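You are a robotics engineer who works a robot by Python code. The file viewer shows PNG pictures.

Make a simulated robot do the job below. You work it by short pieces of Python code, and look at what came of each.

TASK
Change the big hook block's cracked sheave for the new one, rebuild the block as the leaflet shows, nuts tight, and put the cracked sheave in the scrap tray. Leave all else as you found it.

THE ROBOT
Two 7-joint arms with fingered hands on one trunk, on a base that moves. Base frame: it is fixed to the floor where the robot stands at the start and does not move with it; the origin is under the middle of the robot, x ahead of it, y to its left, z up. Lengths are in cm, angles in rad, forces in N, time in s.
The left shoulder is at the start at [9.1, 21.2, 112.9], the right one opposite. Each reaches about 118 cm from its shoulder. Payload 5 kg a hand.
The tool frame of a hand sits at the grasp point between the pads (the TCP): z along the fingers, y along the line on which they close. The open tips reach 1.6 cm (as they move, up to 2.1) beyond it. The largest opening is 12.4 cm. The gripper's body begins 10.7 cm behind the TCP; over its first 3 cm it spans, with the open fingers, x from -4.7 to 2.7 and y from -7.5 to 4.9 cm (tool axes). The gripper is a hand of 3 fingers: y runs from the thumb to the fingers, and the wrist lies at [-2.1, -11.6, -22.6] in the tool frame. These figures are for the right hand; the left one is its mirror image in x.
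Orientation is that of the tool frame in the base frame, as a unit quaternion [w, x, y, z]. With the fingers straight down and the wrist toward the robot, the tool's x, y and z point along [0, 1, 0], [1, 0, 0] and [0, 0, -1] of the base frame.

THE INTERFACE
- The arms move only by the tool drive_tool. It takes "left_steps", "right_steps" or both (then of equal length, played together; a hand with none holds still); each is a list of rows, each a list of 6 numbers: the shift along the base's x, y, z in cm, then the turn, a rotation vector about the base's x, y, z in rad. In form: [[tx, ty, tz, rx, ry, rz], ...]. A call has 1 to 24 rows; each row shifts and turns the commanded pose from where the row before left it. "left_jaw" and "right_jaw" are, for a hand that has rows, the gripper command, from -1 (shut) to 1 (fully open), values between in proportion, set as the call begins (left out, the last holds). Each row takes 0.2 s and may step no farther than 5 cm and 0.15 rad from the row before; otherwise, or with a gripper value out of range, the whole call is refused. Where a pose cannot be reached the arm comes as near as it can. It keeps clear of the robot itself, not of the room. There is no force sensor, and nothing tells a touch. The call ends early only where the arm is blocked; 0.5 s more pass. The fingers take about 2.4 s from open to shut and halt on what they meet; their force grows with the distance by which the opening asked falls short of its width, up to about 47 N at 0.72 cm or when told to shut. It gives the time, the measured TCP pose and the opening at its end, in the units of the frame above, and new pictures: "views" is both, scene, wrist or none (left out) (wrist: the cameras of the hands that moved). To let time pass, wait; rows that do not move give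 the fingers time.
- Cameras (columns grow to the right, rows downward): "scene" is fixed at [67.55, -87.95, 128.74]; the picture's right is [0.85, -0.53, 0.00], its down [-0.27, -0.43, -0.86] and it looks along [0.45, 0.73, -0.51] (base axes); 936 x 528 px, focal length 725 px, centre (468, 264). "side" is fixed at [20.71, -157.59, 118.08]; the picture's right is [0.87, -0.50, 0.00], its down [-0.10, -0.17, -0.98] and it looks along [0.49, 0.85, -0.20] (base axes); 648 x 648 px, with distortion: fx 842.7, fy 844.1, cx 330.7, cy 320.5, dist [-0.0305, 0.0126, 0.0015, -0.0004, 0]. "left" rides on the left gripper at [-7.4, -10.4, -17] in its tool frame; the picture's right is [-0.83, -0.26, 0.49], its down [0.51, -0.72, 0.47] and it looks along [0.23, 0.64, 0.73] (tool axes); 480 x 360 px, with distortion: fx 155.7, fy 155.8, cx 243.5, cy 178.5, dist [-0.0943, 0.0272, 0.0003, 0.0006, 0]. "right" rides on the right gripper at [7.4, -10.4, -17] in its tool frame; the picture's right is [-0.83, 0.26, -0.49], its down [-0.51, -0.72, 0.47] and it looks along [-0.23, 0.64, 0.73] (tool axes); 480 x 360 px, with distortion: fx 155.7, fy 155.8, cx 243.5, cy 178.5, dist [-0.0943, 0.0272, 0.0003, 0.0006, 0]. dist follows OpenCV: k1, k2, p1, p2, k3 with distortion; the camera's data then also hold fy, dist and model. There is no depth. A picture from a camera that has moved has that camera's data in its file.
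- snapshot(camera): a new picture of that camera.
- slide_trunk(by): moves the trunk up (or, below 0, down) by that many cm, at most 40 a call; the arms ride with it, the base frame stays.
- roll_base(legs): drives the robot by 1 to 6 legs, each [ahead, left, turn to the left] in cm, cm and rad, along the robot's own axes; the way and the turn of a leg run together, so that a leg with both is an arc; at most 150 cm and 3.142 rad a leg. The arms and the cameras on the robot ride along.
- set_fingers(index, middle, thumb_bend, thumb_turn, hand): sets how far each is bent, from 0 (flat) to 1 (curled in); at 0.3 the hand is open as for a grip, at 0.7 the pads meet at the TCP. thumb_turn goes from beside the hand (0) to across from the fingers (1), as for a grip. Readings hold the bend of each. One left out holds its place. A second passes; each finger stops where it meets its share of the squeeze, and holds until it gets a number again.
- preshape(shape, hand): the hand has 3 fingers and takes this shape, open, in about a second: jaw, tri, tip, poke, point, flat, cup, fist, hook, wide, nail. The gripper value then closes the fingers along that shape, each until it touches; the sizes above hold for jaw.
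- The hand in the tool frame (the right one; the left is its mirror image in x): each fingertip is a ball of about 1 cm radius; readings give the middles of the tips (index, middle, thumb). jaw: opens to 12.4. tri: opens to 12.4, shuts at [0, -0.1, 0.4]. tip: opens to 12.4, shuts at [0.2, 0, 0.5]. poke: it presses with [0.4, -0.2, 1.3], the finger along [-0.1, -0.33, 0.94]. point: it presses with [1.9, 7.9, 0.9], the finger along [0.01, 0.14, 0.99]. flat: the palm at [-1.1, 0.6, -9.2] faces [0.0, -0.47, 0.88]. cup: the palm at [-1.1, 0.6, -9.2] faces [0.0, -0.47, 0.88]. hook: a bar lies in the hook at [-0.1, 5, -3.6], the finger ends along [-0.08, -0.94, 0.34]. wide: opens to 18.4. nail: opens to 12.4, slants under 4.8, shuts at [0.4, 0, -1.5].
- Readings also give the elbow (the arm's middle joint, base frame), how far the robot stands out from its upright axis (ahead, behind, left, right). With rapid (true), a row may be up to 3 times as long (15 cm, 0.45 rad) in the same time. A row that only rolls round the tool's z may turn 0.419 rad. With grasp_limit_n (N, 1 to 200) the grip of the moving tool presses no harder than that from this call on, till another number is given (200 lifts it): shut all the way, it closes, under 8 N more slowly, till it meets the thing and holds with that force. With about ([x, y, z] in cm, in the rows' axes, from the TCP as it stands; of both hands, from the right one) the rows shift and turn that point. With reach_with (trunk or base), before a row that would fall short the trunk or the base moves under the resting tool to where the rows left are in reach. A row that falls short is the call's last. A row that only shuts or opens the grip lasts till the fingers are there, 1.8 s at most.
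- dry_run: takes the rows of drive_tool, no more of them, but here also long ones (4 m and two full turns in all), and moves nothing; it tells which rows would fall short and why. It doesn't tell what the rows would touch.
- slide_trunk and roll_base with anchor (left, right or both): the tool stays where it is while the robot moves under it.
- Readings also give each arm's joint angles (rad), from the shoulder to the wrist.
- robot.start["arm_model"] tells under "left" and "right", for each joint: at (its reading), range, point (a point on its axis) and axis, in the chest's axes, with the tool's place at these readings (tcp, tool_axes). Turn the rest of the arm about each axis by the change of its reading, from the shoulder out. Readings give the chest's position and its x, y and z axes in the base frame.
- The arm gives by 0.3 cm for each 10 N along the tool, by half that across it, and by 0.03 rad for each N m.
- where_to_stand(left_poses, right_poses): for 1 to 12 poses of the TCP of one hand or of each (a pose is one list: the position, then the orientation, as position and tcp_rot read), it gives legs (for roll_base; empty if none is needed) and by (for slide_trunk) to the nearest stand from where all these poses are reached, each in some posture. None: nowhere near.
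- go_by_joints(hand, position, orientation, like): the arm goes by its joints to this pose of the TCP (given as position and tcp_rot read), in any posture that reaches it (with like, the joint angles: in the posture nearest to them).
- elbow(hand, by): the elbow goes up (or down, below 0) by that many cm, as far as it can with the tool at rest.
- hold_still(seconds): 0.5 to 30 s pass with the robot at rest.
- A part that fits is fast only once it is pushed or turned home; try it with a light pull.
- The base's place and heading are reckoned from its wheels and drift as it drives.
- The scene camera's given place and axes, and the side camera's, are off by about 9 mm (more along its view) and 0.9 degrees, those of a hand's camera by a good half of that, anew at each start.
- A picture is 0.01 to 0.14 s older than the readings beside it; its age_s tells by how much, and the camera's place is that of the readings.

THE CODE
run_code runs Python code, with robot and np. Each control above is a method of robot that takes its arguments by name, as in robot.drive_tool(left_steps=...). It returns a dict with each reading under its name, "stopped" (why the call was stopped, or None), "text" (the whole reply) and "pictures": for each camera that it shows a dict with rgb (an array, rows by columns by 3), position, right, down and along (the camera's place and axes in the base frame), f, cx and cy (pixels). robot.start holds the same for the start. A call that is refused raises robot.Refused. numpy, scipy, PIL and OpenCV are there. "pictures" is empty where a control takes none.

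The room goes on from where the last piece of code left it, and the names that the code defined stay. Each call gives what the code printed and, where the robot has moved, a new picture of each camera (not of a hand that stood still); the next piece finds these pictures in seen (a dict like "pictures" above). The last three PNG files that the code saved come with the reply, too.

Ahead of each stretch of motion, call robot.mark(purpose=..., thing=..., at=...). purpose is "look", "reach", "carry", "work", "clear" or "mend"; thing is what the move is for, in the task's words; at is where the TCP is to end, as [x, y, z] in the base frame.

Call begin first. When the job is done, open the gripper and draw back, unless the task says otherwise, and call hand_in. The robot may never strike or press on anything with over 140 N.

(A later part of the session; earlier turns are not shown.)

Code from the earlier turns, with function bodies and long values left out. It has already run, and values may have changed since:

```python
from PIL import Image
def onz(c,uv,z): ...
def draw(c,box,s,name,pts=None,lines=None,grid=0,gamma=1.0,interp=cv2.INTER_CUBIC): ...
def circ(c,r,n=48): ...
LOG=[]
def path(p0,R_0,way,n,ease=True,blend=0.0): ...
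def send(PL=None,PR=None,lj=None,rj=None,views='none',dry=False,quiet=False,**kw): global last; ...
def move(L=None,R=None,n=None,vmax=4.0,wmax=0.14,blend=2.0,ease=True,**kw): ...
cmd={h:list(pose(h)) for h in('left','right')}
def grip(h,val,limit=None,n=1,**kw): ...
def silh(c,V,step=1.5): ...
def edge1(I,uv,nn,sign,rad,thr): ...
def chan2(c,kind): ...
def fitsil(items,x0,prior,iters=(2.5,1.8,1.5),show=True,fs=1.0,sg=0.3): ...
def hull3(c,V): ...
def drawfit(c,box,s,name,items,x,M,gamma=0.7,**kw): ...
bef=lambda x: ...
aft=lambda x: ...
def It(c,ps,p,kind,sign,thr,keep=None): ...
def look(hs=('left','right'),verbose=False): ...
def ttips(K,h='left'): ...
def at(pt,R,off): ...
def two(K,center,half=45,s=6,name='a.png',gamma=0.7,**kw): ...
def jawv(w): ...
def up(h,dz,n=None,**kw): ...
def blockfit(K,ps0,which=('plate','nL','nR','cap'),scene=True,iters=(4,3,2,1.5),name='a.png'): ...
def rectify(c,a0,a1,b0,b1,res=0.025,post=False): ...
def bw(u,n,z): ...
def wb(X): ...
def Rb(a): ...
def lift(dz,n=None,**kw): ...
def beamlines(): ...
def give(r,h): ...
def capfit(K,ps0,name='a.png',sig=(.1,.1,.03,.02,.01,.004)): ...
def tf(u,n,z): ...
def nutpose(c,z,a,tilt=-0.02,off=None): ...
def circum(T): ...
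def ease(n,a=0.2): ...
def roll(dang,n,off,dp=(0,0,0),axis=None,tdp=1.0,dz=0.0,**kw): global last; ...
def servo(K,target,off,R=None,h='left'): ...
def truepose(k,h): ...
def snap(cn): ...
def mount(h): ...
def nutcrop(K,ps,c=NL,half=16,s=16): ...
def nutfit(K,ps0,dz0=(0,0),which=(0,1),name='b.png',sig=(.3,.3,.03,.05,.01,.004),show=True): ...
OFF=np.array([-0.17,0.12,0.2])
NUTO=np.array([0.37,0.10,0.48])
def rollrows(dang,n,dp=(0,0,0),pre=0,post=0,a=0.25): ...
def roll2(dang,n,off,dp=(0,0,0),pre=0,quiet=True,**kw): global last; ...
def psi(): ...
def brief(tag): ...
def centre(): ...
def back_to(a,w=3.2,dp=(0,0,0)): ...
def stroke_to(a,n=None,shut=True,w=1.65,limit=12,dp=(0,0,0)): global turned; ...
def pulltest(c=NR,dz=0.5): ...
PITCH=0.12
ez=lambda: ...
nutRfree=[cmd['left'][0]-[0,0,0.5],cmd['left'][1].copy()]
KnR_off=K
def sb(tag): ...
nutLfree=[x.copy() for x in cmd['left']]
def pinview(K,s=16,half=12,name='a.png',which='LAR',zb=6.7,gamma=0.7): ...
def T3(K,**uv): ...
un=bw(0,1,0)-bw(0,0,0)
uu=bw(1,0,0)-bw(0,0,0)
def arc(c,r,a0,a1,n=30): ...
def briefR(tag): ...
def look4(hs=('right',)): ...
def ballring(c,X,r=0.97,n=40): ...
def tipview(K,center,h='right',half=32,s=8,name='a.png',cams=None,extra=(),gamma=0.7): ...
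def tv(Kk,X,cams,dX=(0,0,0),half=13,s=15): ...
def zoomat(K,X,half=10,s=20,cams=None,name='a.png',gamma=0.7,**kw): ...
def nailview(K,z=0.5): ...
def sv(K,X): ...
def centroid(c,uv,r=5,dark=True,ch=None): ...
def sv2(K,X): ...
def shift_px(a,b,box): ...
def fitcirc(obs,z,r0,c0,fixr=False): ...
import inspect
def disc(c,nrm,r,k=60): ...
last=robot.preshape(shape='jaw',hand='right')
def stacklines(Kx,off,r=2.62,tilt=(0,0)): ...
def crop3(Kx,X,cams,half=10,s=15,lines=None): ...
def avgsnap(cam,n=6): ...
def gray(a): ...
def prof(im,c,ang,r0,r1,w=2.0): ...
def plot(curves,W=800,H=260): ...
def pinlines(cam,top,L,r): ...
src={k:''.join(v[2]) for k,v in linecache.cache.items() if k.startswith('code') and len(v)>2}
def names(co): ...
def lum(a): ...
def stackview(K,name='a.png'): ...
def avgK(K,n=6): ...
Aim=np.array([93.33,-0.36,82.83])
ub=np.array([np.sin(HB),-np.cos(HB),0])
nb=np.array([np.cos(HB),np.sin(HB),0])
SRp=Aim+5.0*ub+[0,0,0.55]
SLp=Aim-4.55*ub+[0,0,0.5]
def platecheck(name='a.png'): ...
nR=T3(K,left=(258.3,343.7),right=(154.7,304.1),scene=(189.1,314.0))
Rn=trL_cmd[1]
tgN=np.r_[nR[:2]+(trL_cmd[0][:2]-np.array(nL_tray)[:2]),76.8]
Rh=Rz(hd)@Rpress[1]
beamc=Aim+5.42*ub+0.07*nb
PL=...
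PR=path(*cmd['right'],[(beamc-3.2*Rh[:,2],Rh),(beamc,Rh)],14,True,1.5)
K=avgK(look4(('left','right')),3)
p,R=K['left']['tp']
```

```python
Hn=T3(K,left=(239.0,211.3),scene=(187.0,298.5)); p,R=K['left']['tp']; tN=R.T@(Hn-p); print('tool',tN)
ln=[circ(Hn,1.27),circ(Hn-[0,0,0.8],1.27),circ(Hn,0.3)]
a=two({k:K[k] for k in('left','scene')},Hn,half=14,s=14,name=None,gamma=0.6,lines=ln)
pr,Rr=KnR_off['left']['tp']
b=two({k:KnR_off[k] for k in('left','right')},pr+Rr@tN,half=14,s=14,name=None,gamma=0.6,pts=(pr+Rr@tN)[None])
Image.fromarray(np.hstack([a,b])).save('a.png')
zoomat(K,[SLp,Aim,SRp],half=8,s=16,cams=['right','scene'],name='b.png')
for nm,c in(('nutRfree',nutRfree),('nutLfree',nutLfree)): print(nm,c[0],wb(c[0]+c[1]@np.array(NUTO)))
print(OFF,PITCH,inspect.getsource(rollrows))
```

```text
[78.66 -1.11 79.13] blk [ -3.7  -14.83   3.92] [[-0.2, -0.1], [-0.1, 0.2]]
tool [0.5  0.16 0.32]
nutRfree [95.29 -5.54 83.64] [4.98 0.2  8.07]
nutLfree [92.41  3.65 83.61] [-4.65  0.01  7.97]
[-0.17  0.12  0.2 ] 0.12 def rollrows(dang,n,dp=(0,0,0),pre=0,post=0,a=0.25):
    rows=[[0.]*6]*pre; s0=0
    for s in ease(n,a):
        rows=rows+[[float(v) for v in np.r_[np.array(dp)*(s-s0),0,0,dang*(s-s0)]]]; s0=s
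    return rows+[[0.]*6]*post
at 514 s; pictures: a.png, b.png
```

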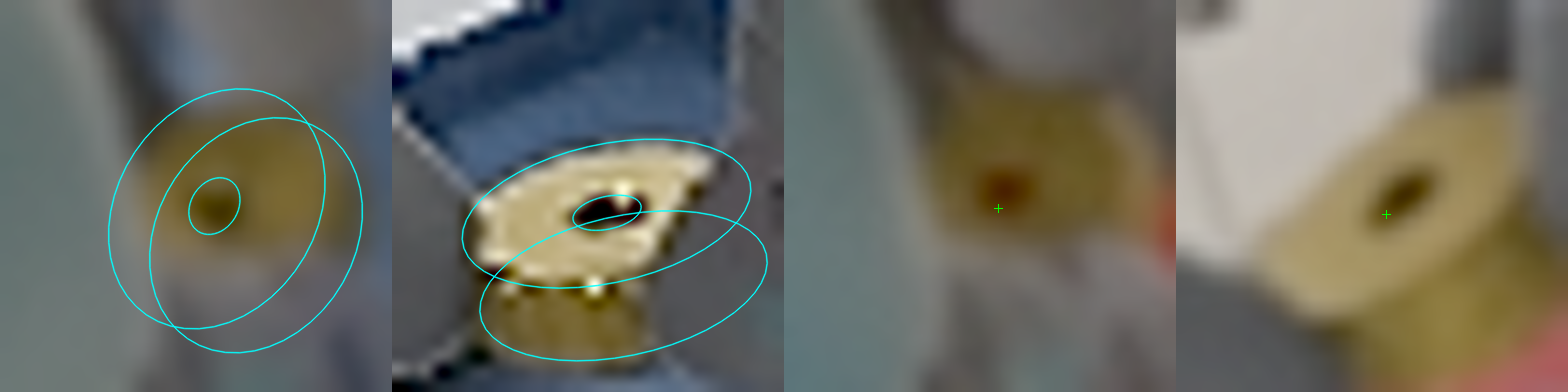

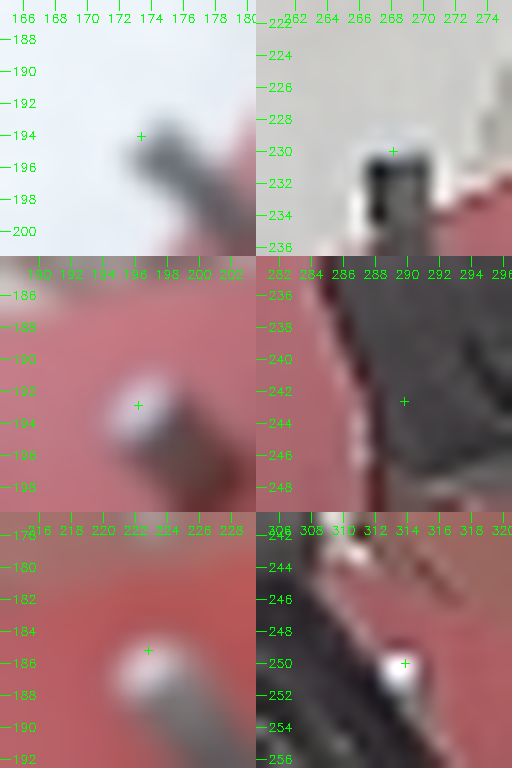

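```python
SR1=SRp+0.04*ub-0.07*nb
eL=-0.38*uu-0.15*un+np.array([0,0,0.28])
tg=at(SR1+[0,0,1.33+1.5],Rn,tN)-eL
p0=cmd['left'][0].copy()
move(L=[(p0+[1.0,-0.2,5.5],Rn),(np.r_[0.3*p0[:2]+0.7*tg[:2],87.0],Rn),(tg+[0,0,0.7],Rn),(tg,Rn)],n=14,quiet=True); brief('over')
K=avgK(look4(('left','right')),4)
p,R=K['left']['tp']; hN=p+R@tN; print(np.round((SR1-hN)@np.c_[ub,nb,[0,0,1]],2))
zoomat(K,[hN,SR1,Aim],half=9,s=18,cams=['left','right','scene'],name='a.png')
```

```text
over t 517.1 w 1.66 err [-0.38  0.44  0.24] tips [[-0.96, 1.54, 0.5], [1.61, 1.79, 0.51], [-0.04, -1.93, 0.29]] z [10.95 10.92 11.06] q6 -1.045 elb 110.09
left true [ 4.71 -2.15 11.41] minus cmd (u,n,z) [-0.52 -0.2   0.31] rot [ 0.02 -3.65  1.88] n 85
right true [ 5.17 -1.63  3.35] minus cmd (u,n,z) [ 0.19 -0.11  0.19] rot [-3.18 -9.62 -0.84] n 210
[ 0.14  0.06 -2.86]
at 517 s; pictures: scene, left, side, a.png
```

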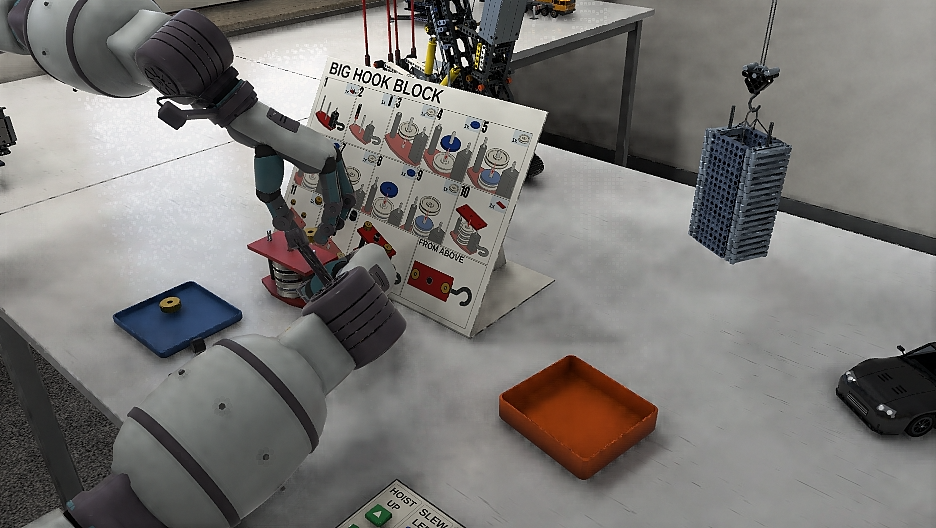

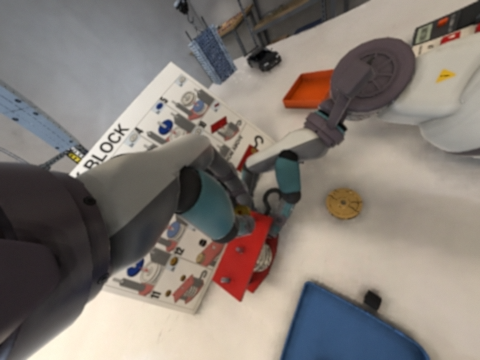

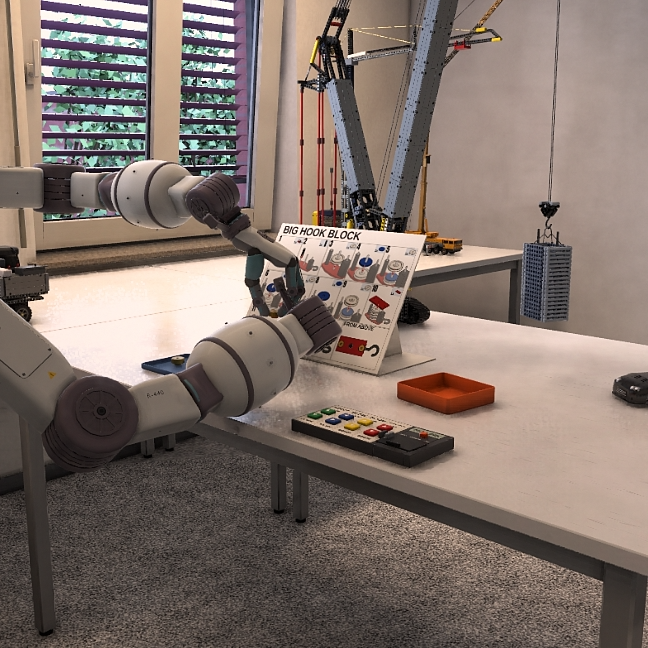

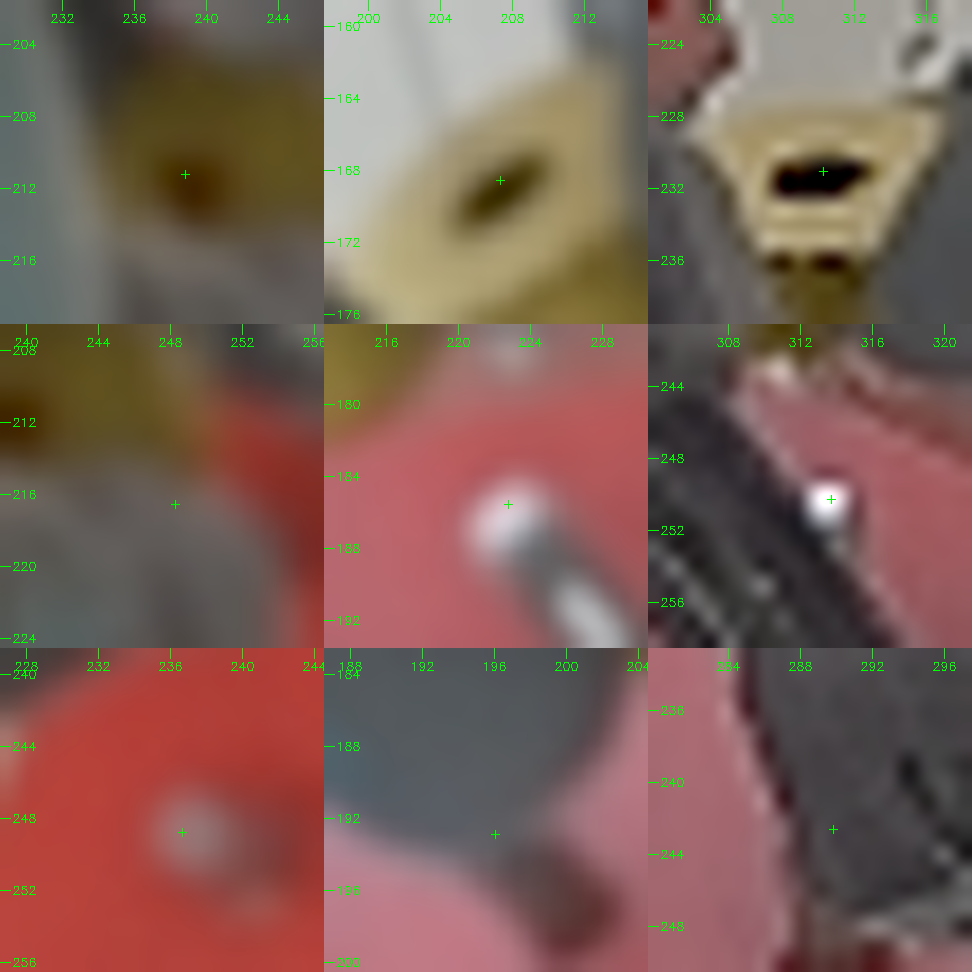

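```python
Hn=T3(K,left=(239.1,211.6),right=(207.5,169.3),scene=(310.0,231.3)); p,R=K['left']['tp']; tN=R.T@(Hn-p); print('tool',tN)
Ax=onz(K['left'],(237.1,248.8),82.83); print('axle',Ax,(Ax-Aim)@np.c_[ub,nb])
for z in (83.3,83.35,83.4):
    for c,uv in(('right',(222.5,186.2)),('scene',(313.5,250.3))):
        X=onz(K[c],uv,z); print(z,c,np.round((X-SRp)@np.c_[ub,nb],2),np.round((X-Hn)@np.c_[ub,nb],2))
print([ (round(r['t']),r['left_grip_width']) for r,c in LOG if 60<r['t']<330 and r['left_grip_width']<2.3])
nrm=np.array([0,0,1.])
Image.fromarray(two({k:K[k] for k in('left','right','scene')},Hn-[0,0,0.8],half=20,s=12,name=None,gamma=0.6,lines=[circ(Hn,1.27),circ(Hn-[0,0,0.8],1.27),circ(Hn-[0,0,1.33],0.6)])).save('a.png')
```

```text
[94.85 -4.99 86.17] blk [ 4.51 -0.41 11.08] [[-0.0, -0.0], [-0.1, -0.1], [0.0, 0.2]]
tool [0.5  0.12 0.39]
axle [93.26 -0.41 82.83] [ 0.03 -0.08]
83.3 right [-0.05 -0.08] [0.08 0.06]
83.3 scene [-0.08 -0.01] [0.05 0.14]
83.35 right [ 0.01 -0.14] [0.14 0.01]
83.35 scene [-0.01 -0.06] [0.12 0.09]
83.4 right [ 0.07 -0.19] [ 0.19 -0.04]
83.4 scene [ 0.07 -0.12] [0.19 0.03]
[(61, 0.02), (63, 0.02), (71, 0.97), (76, 0.0), (86, 2.25), (93, 1.91), (101, 1.87), (104, 1.87), (117, 2.25), (120, 2.06), (126, 2.16), (129, 1.83), (134, 2.14), (136, 1.96), (138, 1.97), (143, 2.18), (147, 1.93), (152, 2.13), (154, 1.96), (156, 1.76), (157, 1.89), (163, 2.12), (166, 2.08), (172, 1.85), (174, 1.91), (175, 1.92), (176, 1.89), (182, 1.86), (184, 1.81), (184, 1.75), (186, 1.7), (192, 1.91), (195, 1.82), (200, 1.87), (202, 1.89), (203, 1.89), (205, 1.96), (208, 2.0), (208, 1.98), (218, 2.05), (221, 1.86), (226, 1.82), (229, 1.86), (234, 2.22), (237, 1.98), (243, 2.12), (246, 1.94), (252, 2.16), (254, 2.03), (260, 1.95), (263, 1.74), (272, 1.85), (278, 1.94), (281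, 2.0), (286, 1.98), (289, 1.88), (294, 2.08), (296, 1.93), (297, 1.93), (298, 1.93), (301, 1.87)]
at 517 s; pictures: a.png
```

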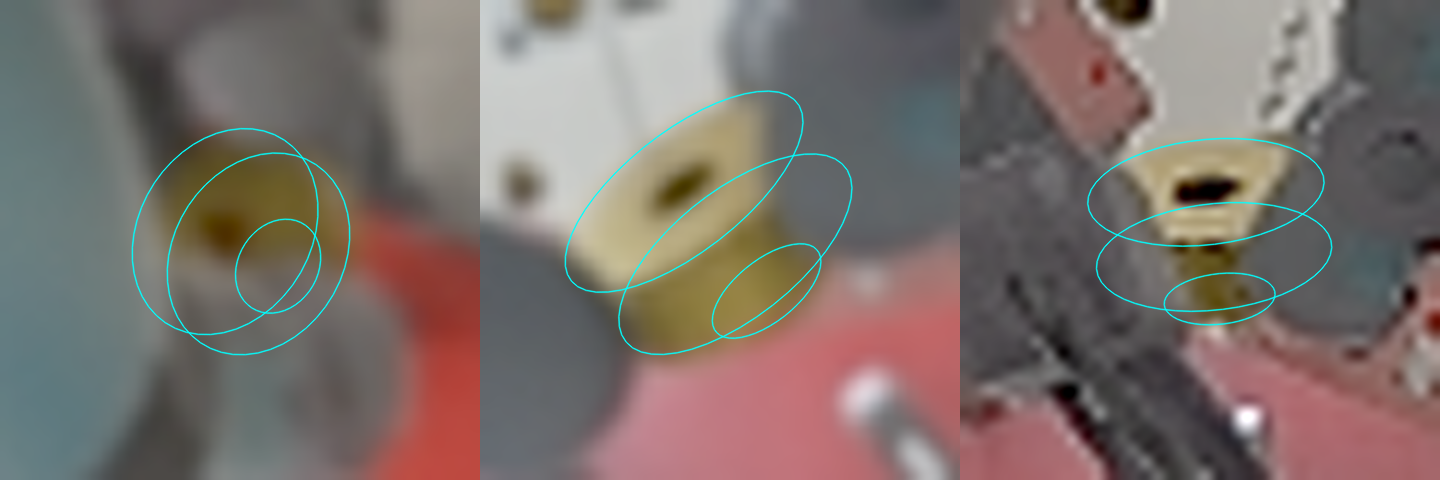

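```python
SR1=SRp+0.03*ub-0.12*nb; SR1[2]=83.37
def nutcheck(S_,name='a.png'):
    K=avgK(look4(('left','right')),3)
    p,R=K['left']['tp']; hN=p+R@tN; print('stud - nut top',np.round((S_-hN)@np.c_[ub,nb,[0,0,1]],2))
    a=two({k:K[k] for k in('left','right','scene')},hN,half=9,s=20,name=None,gamma=0.7,grid=2,pts=np.array([hN,np.r_[S_[:2],hN[2]]]))
    b=two({k:K[k] for k in('left','right','scene')},hN-[0,0,1],half=20,s=9,name=None,gamma=0.6)
    Image.fromarray(np.vstack([a,b])).save(name); return K
move(L=[(cmd['left'][0]+0.13*ub+0.02*nb+[0,0,-1.3],Rn)],n=4,quiet=True); brief('tip')
K=nutcheck(SR1)
```

```text
tip t 518.4 w 1.73 err [-0.39  0.28  0.1 ] tips [[-0.84, 1.74, 0.47], [1.58, 1.8, 0.49], [0.08, -2.04, 0.41]] z [9.54 9.5  9.49] q6 -1.035 elb 108.98
left true [ 4.88 -2.14 10.03] minus cmd (u,n,z) [-0.48 -0.22  0.22] rot [ 0.03 -5.49  1.87] n 102
right true [ 5.17 -1.63  3.35] minus cmd (u,n,z) [ 0.2  -0.11  0.19] rot [-3.22 -9.51 -0.88] n 209
stud - nut top [-0.01  0.02 -1.42]
at 518 s; pictures: scene, left, side, a.png
```

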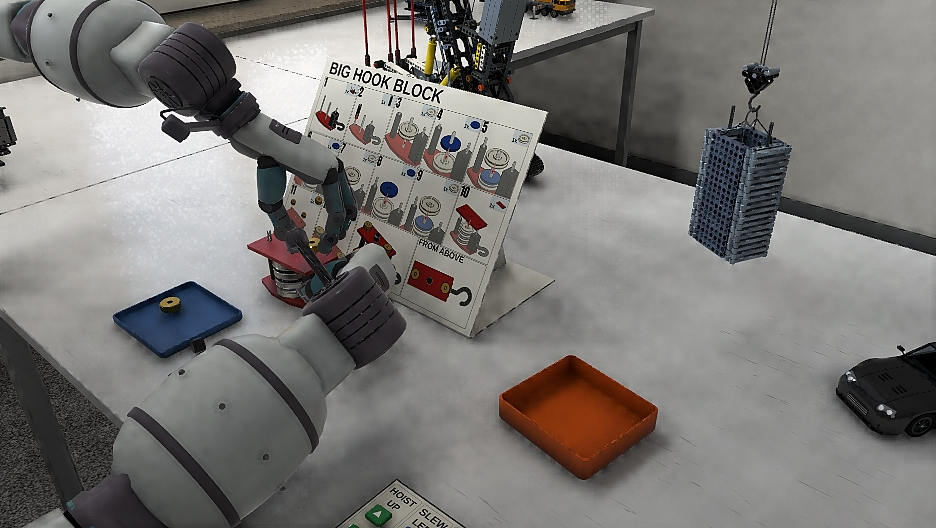

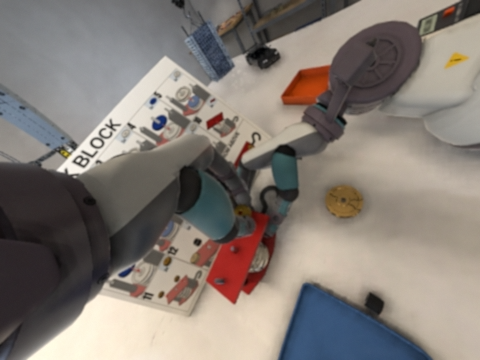

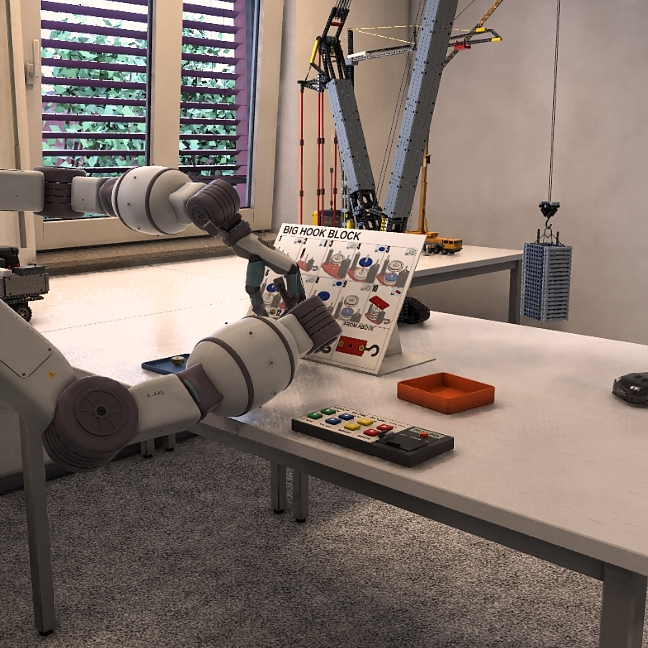

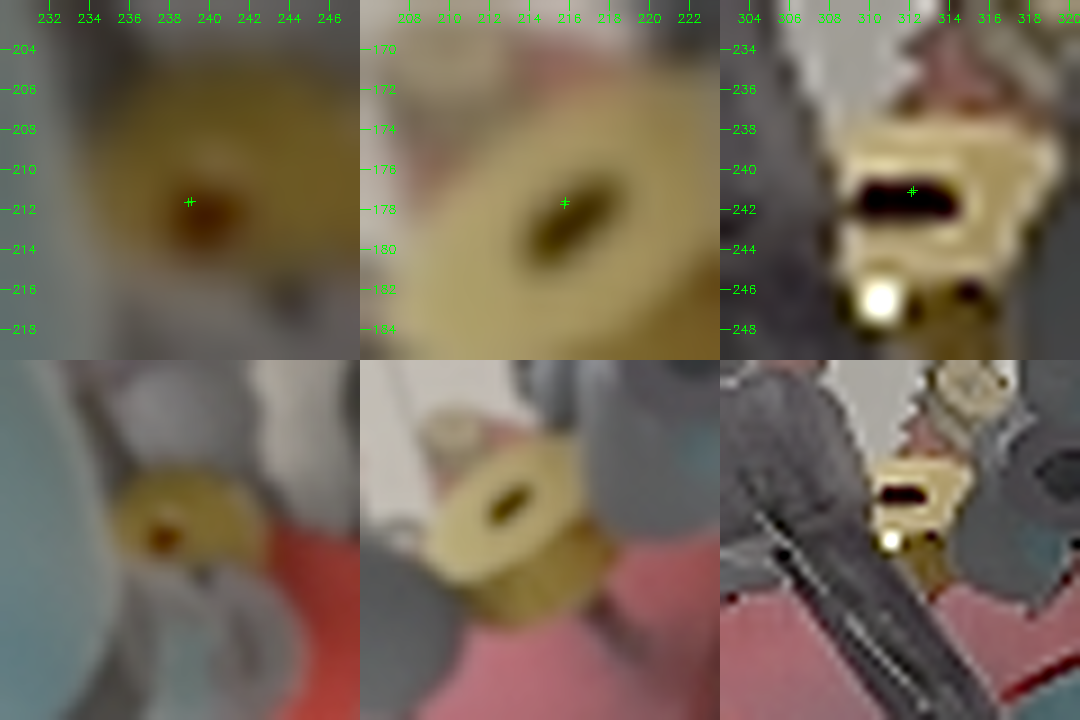

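```python
Hn=T3(K,left=(239.7,212.3),right=(216.1,178.6),scene=(311.9,241.5)); p,R=K['left']['tp']; print('tool',R.T@(Hn-p),'stud-nut',(SR1-Hn)@np.c_[ub,nb,[0,0,1]])
ims=[]
for tu,tn in((0,0),(0.08,0),(0.08,-0.08),(0.0,-0.08)):
    nr=np.array([0,0,1.])+tu*ub+tn*nb; nr/=np.linalg.norm(nr)
    ims.append(two({'right':K['right']},Hn-[0,0,0.6],half=18,s=12,name=None,gamma=0.8,lines=[disc(Hn,nr,1.27),disc(Hn-0.95*nr,nr,1.27)]+pinlines(K['right'],SR1,1.5,0.27)[:2]))
Image.fromarray(np.hstack(ims)).save('a.png')
```

```text
[94.88 -5.12 84.68] blk [ 4.65 -0.41  9.59] [[-0.2, -0.2], [-0.2, -0.0], [-0.1, 0.3]]
tool [0.51 0.07 0.49] stud-nut [ 0.03  0.05 -1.31]
at 518 s; pictures: a.png
```

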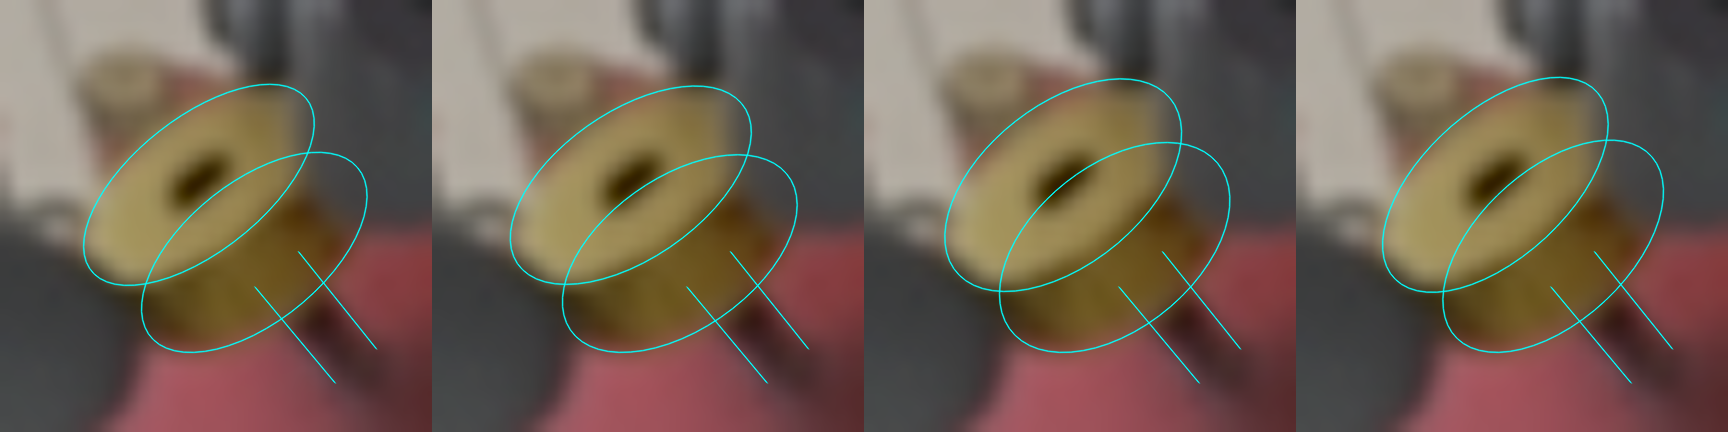

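```python
move(L=[(cmd['left'][0]+0.02*ub+0.01*nb+[0,0,-0.55],Rn)],n=3,quiet=True); brief('d1')
tN=np.array([0.51,0.07,0.49])
if last['left_position'][2]-cmd['left'][0][2]<0.35:
    up('left',-0.55,n=3,quiet=True); brief('d2')
K=nutcheck(SR1); print(cmd['left'][0])
```

```text
d1 t 519.5 w 1.63 err [-0.4   0.31  0.14] tips [[-0.71, 1.6, 0.52], [1.58, 1.8, 0.49], [0.08, -2.04, 0.41]] z [8.98 8.99 8.98] q6 -1.03 elb 108.93
d2 t 520.6 w 1.7 err [-0.56  0.33  0.13] tips [[-0.85, 1.62, 0.48], [1.63, 1.8, 0.56], [0.08, -2.04, 0.41]] z [8.46 8.36 8.42] q6 -1.026 elb 108.42
left true [ 4.88 -2.15  8.98] minus cmd (u,n,z) [-0.49 -0.24  0.28] rot [-0.31 -4.99  2.01] n 107
right true [ 5.16 -1.64  3.35] minus cmd (u,n,z) [ 0.18 -0.11  0.19] rot [-3.43 -9.52 -1.16] n 214
stud - nut top [ 0.02  0.06 -0.27]
[94.95 -5.94 83.85]
at 521 s; pictures: scene, left, side, a.png
```

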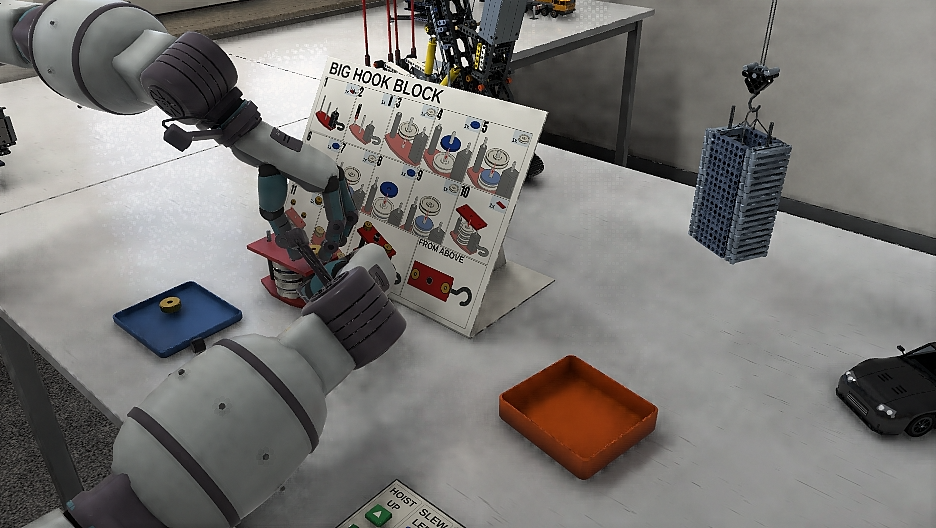

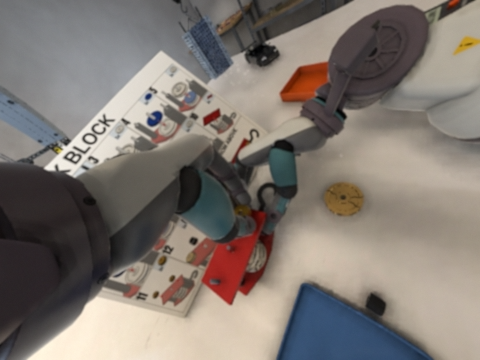

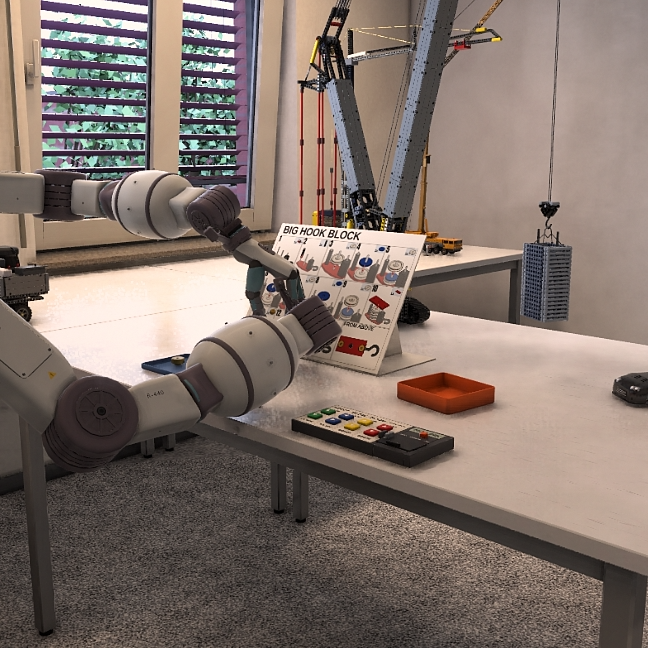

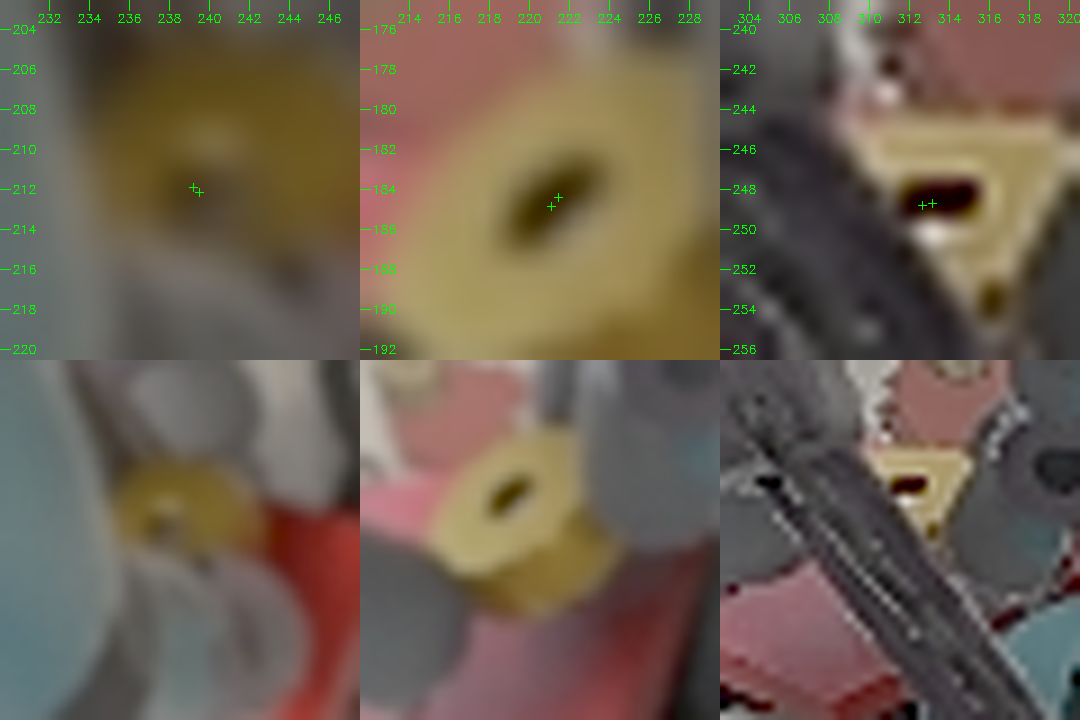

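```python
robot.mark(purpose='work',thing='first nut (screw it on)',at=[float(v) for v in cmd['left'][0]-[0,0,0.5]])
A0,A1=-2.1,0.65; psi_c=[-0.75]; turned=0; PITCH=0.09
print(psi())
r=back_to(A1,dp=Rn@np.array([0.14,0.02,0])+[0,0,-0.3]); sb('back')
r=stroke_to(A0,dp=(0,0,-0.15)); sb('stroke')
r=back_to(A1,dp=(0,0,0.1)); sb('back')
r=stroke_to(-0.75); sb('stroke')
tN=np.array([0.37,0.1,0.2])
K=nutcheck(SR1); print(cmd['left'][0],turned/2/np.pi)
```

```text
-0.7498745506152233
back t 523.5 w 2.95 err [-0.44  0.28  0.24] tz [8.23 8.18 8.21] q6 -1.874 elb 107.69 stop None Rw 2.44
stroke t 527.8 w 1.9 err [-0.46  0.57  0.34] tz [8.19 8.3  8.24] q6 -1.297 elb 104.88 stop None Rw 2.44
back t 531.8 w 3.25 err [-0.37  0.37  0.2 ] tz [8.13 8.18 8.22] q6 -1.866 elb 107.64 stop None Rw 2.44
stroke t 535.2 w 1.65 err [-0.5   0.24  0.28] tz [8.15 8.23 8.25] q6 -1.002 elb 109.76 stop None Rw 2.44
left true [ 4.81 -2.06  8.6 ] minus cmd (u,n,z) [-0.48 -0.26  0.31] rot [ 6.68 -4.74  1.56] n 118
right true [ 5.08 -1.57  3.35] minus cmd (u,n,z) [ 0.1  -0.05  0.19] rot [ 2.09 -3.93 -2.64] n 211
stud - nut top [-0.02  0.05 -0.18]
[95.03 -5.83 83.44] -0.6604930138313657
at 535 s; pictures: scene, left, side, a.png
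```

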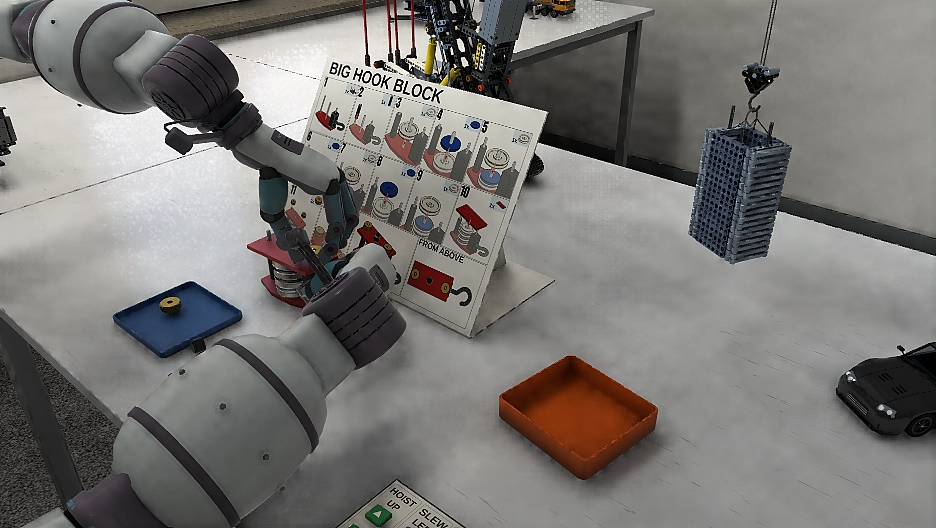

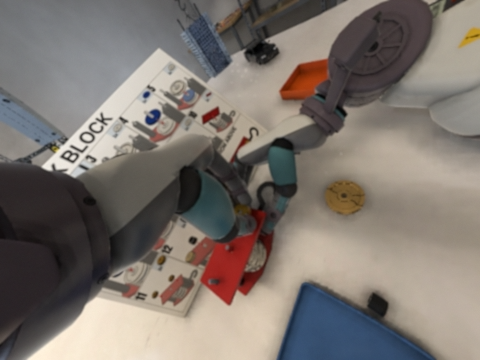

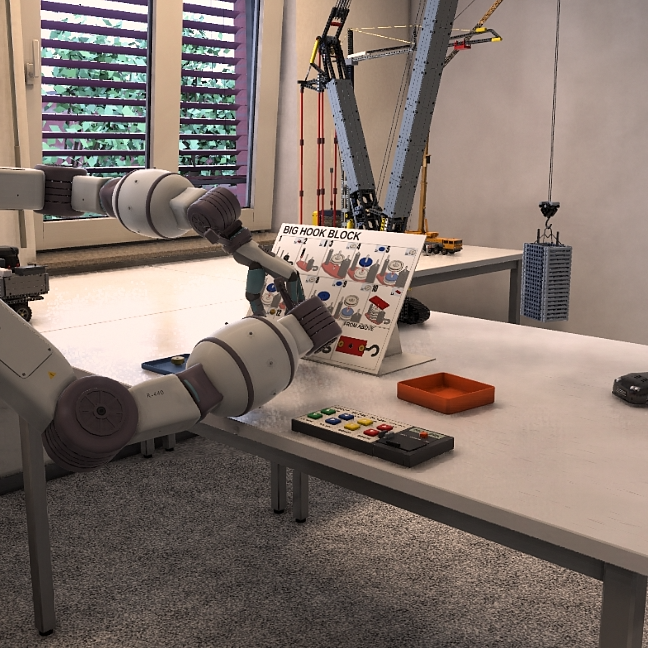

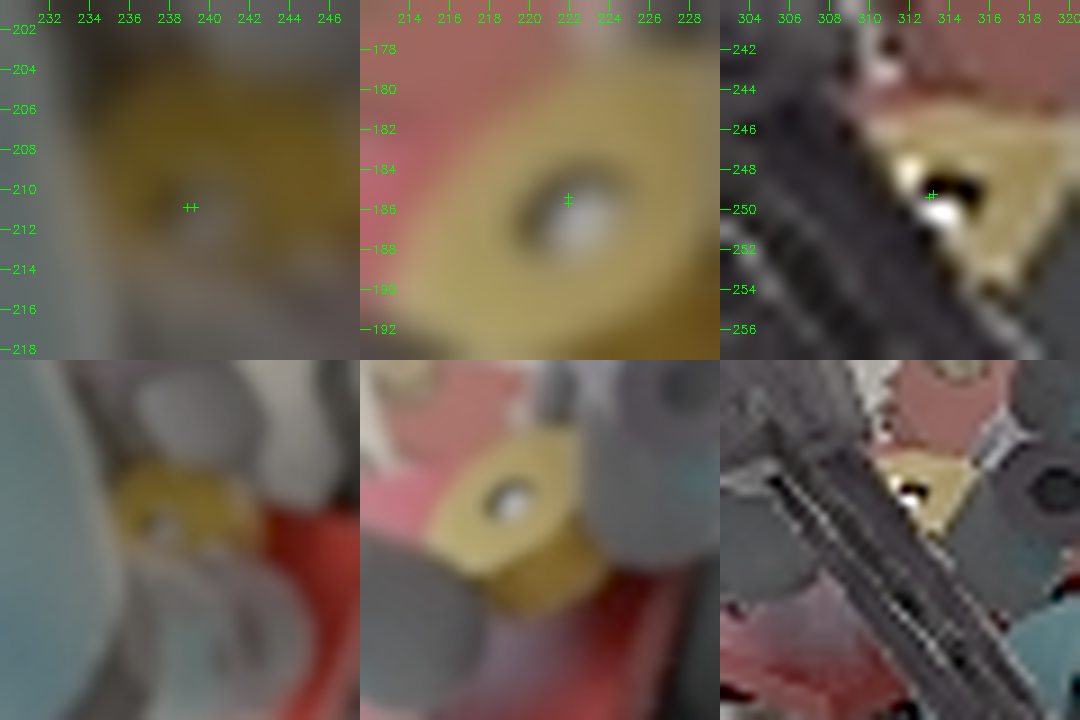

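```python
PITCH=0.085
r=stroke_to(A0,shut=False); sb('stroke')
for i in range(4):
    r=back_to(A1,dp=(0,0,-0.08 if i==0 else 0)); 
    if r['stopped']: break
    r=stroke_to(A0 if i<3 else -0.75,w=1.5); sb('stroke')
    if r['stopped'] or not 1.5<r['left_grip_width']<2.6: break
K=nutcheck(SR1); print(cmd['left'][0],turned/2/np.pi)
```

```text
stroke t 537.1 w 1.65 err [-0.4   0.44  0.25] tz [8.06 8.25 8.1 ] q6 -1.3 elb 105.26 stop None Rw 2.44
stroke t 546.1 w 1.77 err [-0.41  0.49  0.21] tz [8.01 8.11 8.07] q6 -1.295 elb 105.27 stop None Rw 2.35
stroke t 554.9 w 1.85 err [-0.41  0.44  0.31] tz [8.08 8.04 8.12] q6 -1.3 elb 105.32 stop None Rw 2.37
stroke t 563.4 w 1.94 err [-0.42  0.48  0.28] tz [8.03 7.96 8.02] q6 -1.292 elb 105.14 stop None Rw 2.35
stroke t 570.7 w 1.79 err [-0.4   0.36  0.42] tz [8.17 8.17 8.17] q6 -0.99 elb 109.8 stop None Rw 2.36
left true [ 4.81 -2.01  8.47] minus cmd (u,n,z) [-0.48 -0.21  0.41] rot [ 4.51 -6.34  1.74] n 109
right true [ 5.12 -1.55  3.34] minus cmd (u,n,z) [ 0.14 -0.03  0.18] rot [ 1.19 -2.34 -3.27] n 216
stud - nut top [-0.02  0.   -0.05]
[95.03 -5.83 83.21] -2.4111973878422144
at 571 s; pictures: scene, side, a.png
```

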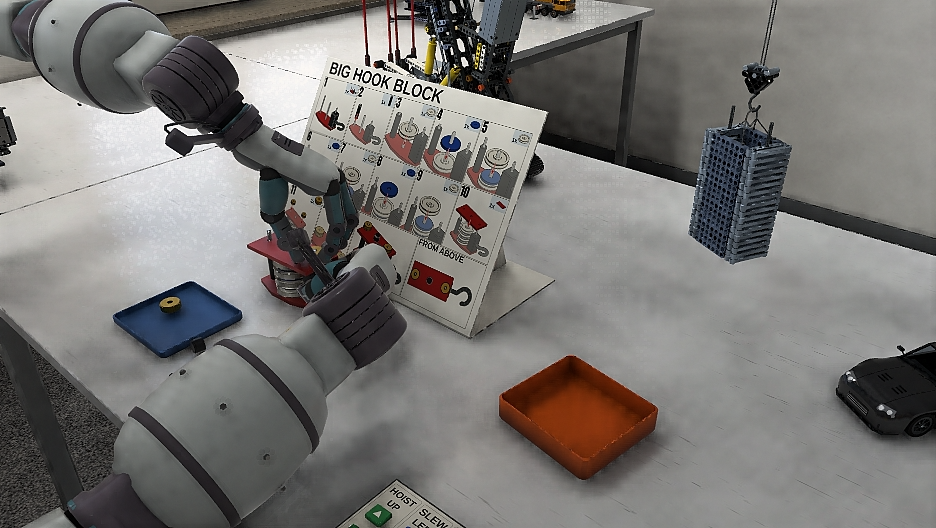

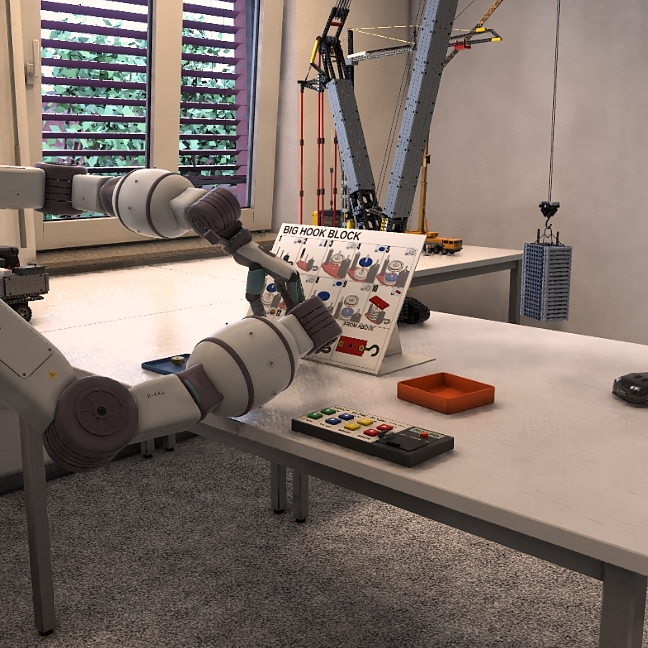

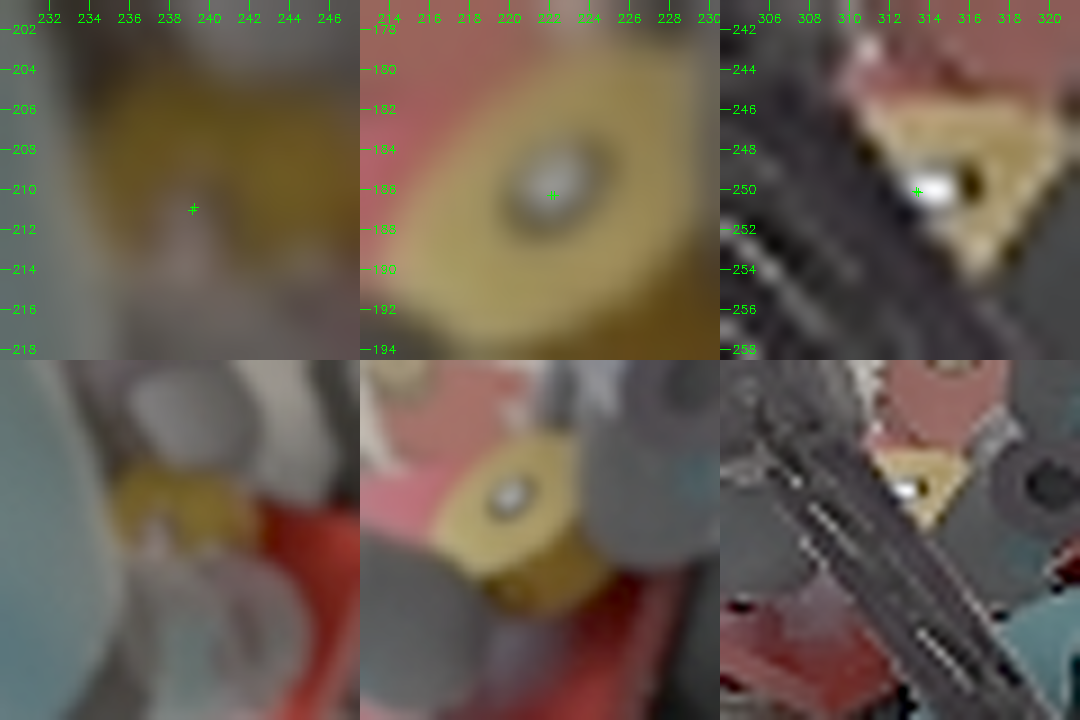

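```python
Kt1=K
ims=[]
for nm in ('Kcap0','Kn3','Kr1','Kr2','Kt1'):
    ims.append(draw(globals()[nm]['right'],(208,170,244,206),10,None,gamma=0.8,grid=4))
Image.fromarray(np.hstack(ims)).save('a.png')
Hn=T3(K,left=(238.8,210.8),right=(222.2,185.9),scene=(314.3,249.8))
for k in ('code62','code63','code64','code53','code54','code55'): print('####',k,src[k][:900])
```

```text
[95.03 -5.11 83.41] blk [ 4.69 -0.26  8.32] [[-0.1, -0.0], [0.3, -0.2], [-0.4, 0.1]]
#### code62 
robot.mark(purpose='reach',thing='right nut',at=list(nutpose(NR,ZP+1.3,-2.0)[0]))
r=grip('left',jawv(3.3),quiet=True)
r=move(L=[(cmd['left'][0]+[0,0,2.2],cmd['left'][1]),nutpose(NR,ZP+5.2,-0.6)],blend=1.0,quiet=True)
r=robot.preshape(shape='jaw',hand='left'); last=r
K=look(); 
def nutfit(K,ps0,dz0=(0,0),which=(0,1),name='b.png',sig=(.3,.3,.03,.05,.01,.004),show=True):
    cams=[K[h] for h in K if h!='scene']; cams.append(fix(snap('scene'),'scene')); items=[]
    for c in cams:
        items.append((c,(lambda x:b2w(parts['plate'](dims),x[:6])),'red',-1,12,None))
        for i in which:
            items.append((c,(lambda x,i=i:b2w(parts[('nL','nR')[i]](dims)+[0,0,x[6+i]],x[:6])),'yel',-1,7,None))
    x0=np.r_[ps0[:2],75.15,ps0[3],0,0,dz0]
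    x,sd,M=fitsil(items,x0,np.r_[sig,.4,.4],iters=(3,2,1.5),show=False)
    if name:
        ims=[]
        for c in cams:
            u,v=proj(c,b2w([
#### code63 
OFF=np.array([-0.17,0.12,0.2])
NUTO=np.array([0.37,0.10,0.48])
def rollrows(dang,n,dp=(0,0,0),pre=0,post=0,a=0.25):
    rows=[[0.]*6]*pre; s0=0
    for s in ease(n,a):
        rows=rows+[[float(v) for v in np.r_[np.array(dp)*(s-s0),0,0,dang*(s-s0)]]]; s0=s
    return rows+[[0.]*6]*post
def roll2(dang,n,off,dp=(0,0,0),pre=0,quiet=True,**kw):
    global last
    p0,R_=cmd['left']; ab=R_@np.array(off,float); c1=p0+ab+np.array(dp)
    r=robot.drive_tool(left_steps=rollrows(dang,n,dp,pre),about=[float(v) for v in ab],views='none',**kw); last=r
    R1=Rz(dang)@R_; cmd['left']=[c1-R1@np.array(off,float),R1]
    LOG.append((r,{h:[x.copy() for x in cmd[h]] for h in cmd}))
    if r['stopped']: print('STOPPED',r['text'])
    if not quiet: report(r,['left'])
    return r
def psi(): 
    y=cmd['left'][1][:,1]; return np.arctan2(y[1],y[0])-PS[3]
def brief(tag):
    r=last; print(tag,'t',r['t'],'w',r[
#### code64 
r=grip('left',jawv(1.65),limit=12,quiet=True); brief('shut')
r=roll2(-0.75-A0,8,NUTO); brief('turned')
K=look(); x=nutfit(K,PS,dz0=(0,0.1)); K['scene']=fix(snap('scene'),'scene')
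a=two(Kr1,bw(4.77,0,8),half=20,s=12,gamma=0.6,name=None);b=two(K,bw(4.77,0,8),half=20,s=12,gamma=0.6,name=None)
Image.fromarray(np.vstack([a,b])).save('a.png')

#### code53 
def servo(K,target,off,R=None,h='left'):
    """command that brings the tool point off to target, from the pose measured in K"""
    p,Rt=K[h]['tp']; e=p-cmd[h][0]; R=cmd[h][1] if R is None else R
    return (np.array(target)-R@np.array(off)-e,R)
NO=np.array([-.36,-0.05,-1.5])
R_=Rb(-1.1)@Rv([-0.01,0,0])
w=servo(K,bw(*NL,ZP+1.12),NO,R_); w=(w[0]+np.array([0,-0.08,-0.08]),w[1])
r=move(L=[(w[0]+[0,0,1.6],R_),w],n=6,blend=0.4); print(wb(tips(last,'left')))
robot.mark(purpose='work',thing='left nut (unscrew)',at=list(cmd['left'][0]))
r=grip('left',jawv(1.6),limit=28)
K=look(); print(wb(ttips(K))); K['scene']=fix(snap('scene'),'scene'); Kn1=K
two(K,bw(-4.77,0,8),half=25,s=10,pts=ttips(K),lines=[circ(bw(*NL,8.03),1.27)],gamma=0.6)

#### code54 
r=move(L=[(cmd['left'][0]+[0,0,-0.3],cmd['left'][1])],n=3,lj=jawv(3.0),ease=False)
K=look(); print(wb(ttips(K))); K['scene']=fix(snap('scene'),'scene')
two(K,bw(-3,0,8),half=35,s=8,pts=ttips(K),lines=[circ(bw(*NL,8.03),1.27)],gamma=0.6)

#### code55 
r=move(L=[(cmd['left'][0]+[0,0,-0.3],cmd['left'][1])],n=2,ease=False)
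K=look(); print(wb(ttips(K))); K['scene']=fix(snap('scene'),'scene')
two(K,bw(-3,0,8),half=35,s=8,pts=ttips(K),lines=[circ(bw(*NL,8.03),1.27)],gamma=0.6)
at 571 s; pictures: a.png
```

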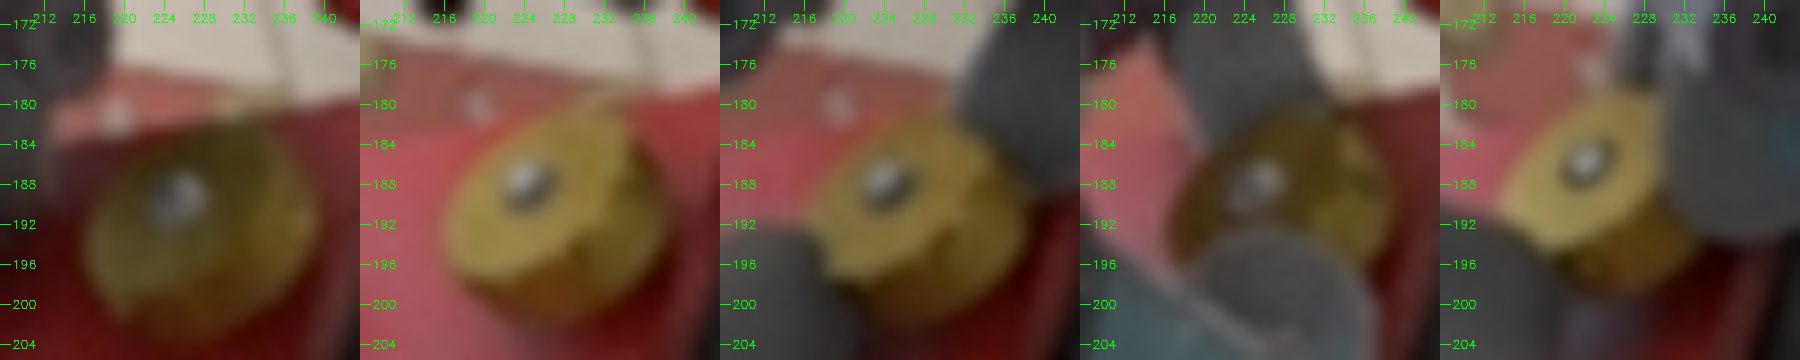

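```python
r=stroke_to(A0,shut=False); sb('stroke')
for i in range(4):
    r=back_to(A1)
    if r['stopped']: break
    r=stroke_to(A0 if i<3 else -0.75,w=1.5); sb('stroke')
    if r['stopped'] or not 1.5<r['left_grip_width']<2.6: break
K=nutcheck(SR1); Kt2=K; print(cmd['left'][0],turned/2/np.pi)
Image.fromarray(np.hstack([draw(globals()[nm]['right'],(208,170,244,206),12,None,gamma=0.8,grid=4) for nm in ('Kr1','Kt1','Kt2')])).save('b.png')
```

```text
stroke t 572.6 w 1.7 err [-0.38  0.35  0.41] tz [8.16 8.16 8.15] q6 -1.281 elb 105.74 stop None Rw 2.33
stroke t 581.5 w 1.74 err [-0.44  0.41  0.4 ] tz [8.1  8.02 8.11] q6 -1.297 elb 105.69 stop None Rw 2.39
stroke t 590.2 w 1.94 err [-0.36  0.28  0.45] tz [8.18 7.97 8.09] q6 -1.302 elb 105.44 stop None Rw 2.39
stroke t 598.7 w 1.87 err [-0.36  0.44  0.53] tz [8.1  8.09 8.15] q6 -1.293 elb 105.37 stop None Rw 2.42
stroke t 606.1 w 1.86 err [-0.44  0.22  0.68] tz [8.38 8.3  8.31] q6 -0.988 elb 109.68 stop None Rw 2.41
left true [ 4.92 -2.06  8.7 ] minus cmd (u,n,z) [-0.38 -0.26  0.79] rot [ 1.81 -8.48 -1.22] n 115
right true [ 5.07 -1.53  3.35] minus cmd (u,n,z) [ 0.09 -0.01  0.19] rot [ 1.33 -2.99 -3.48] n 213
stud - nut top [-0.13  0.05 -0.28]
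[95.03 -5.83 83.06] -4.161901761853063
at 606 s; pictures: scene, side, a.png, b.png
```

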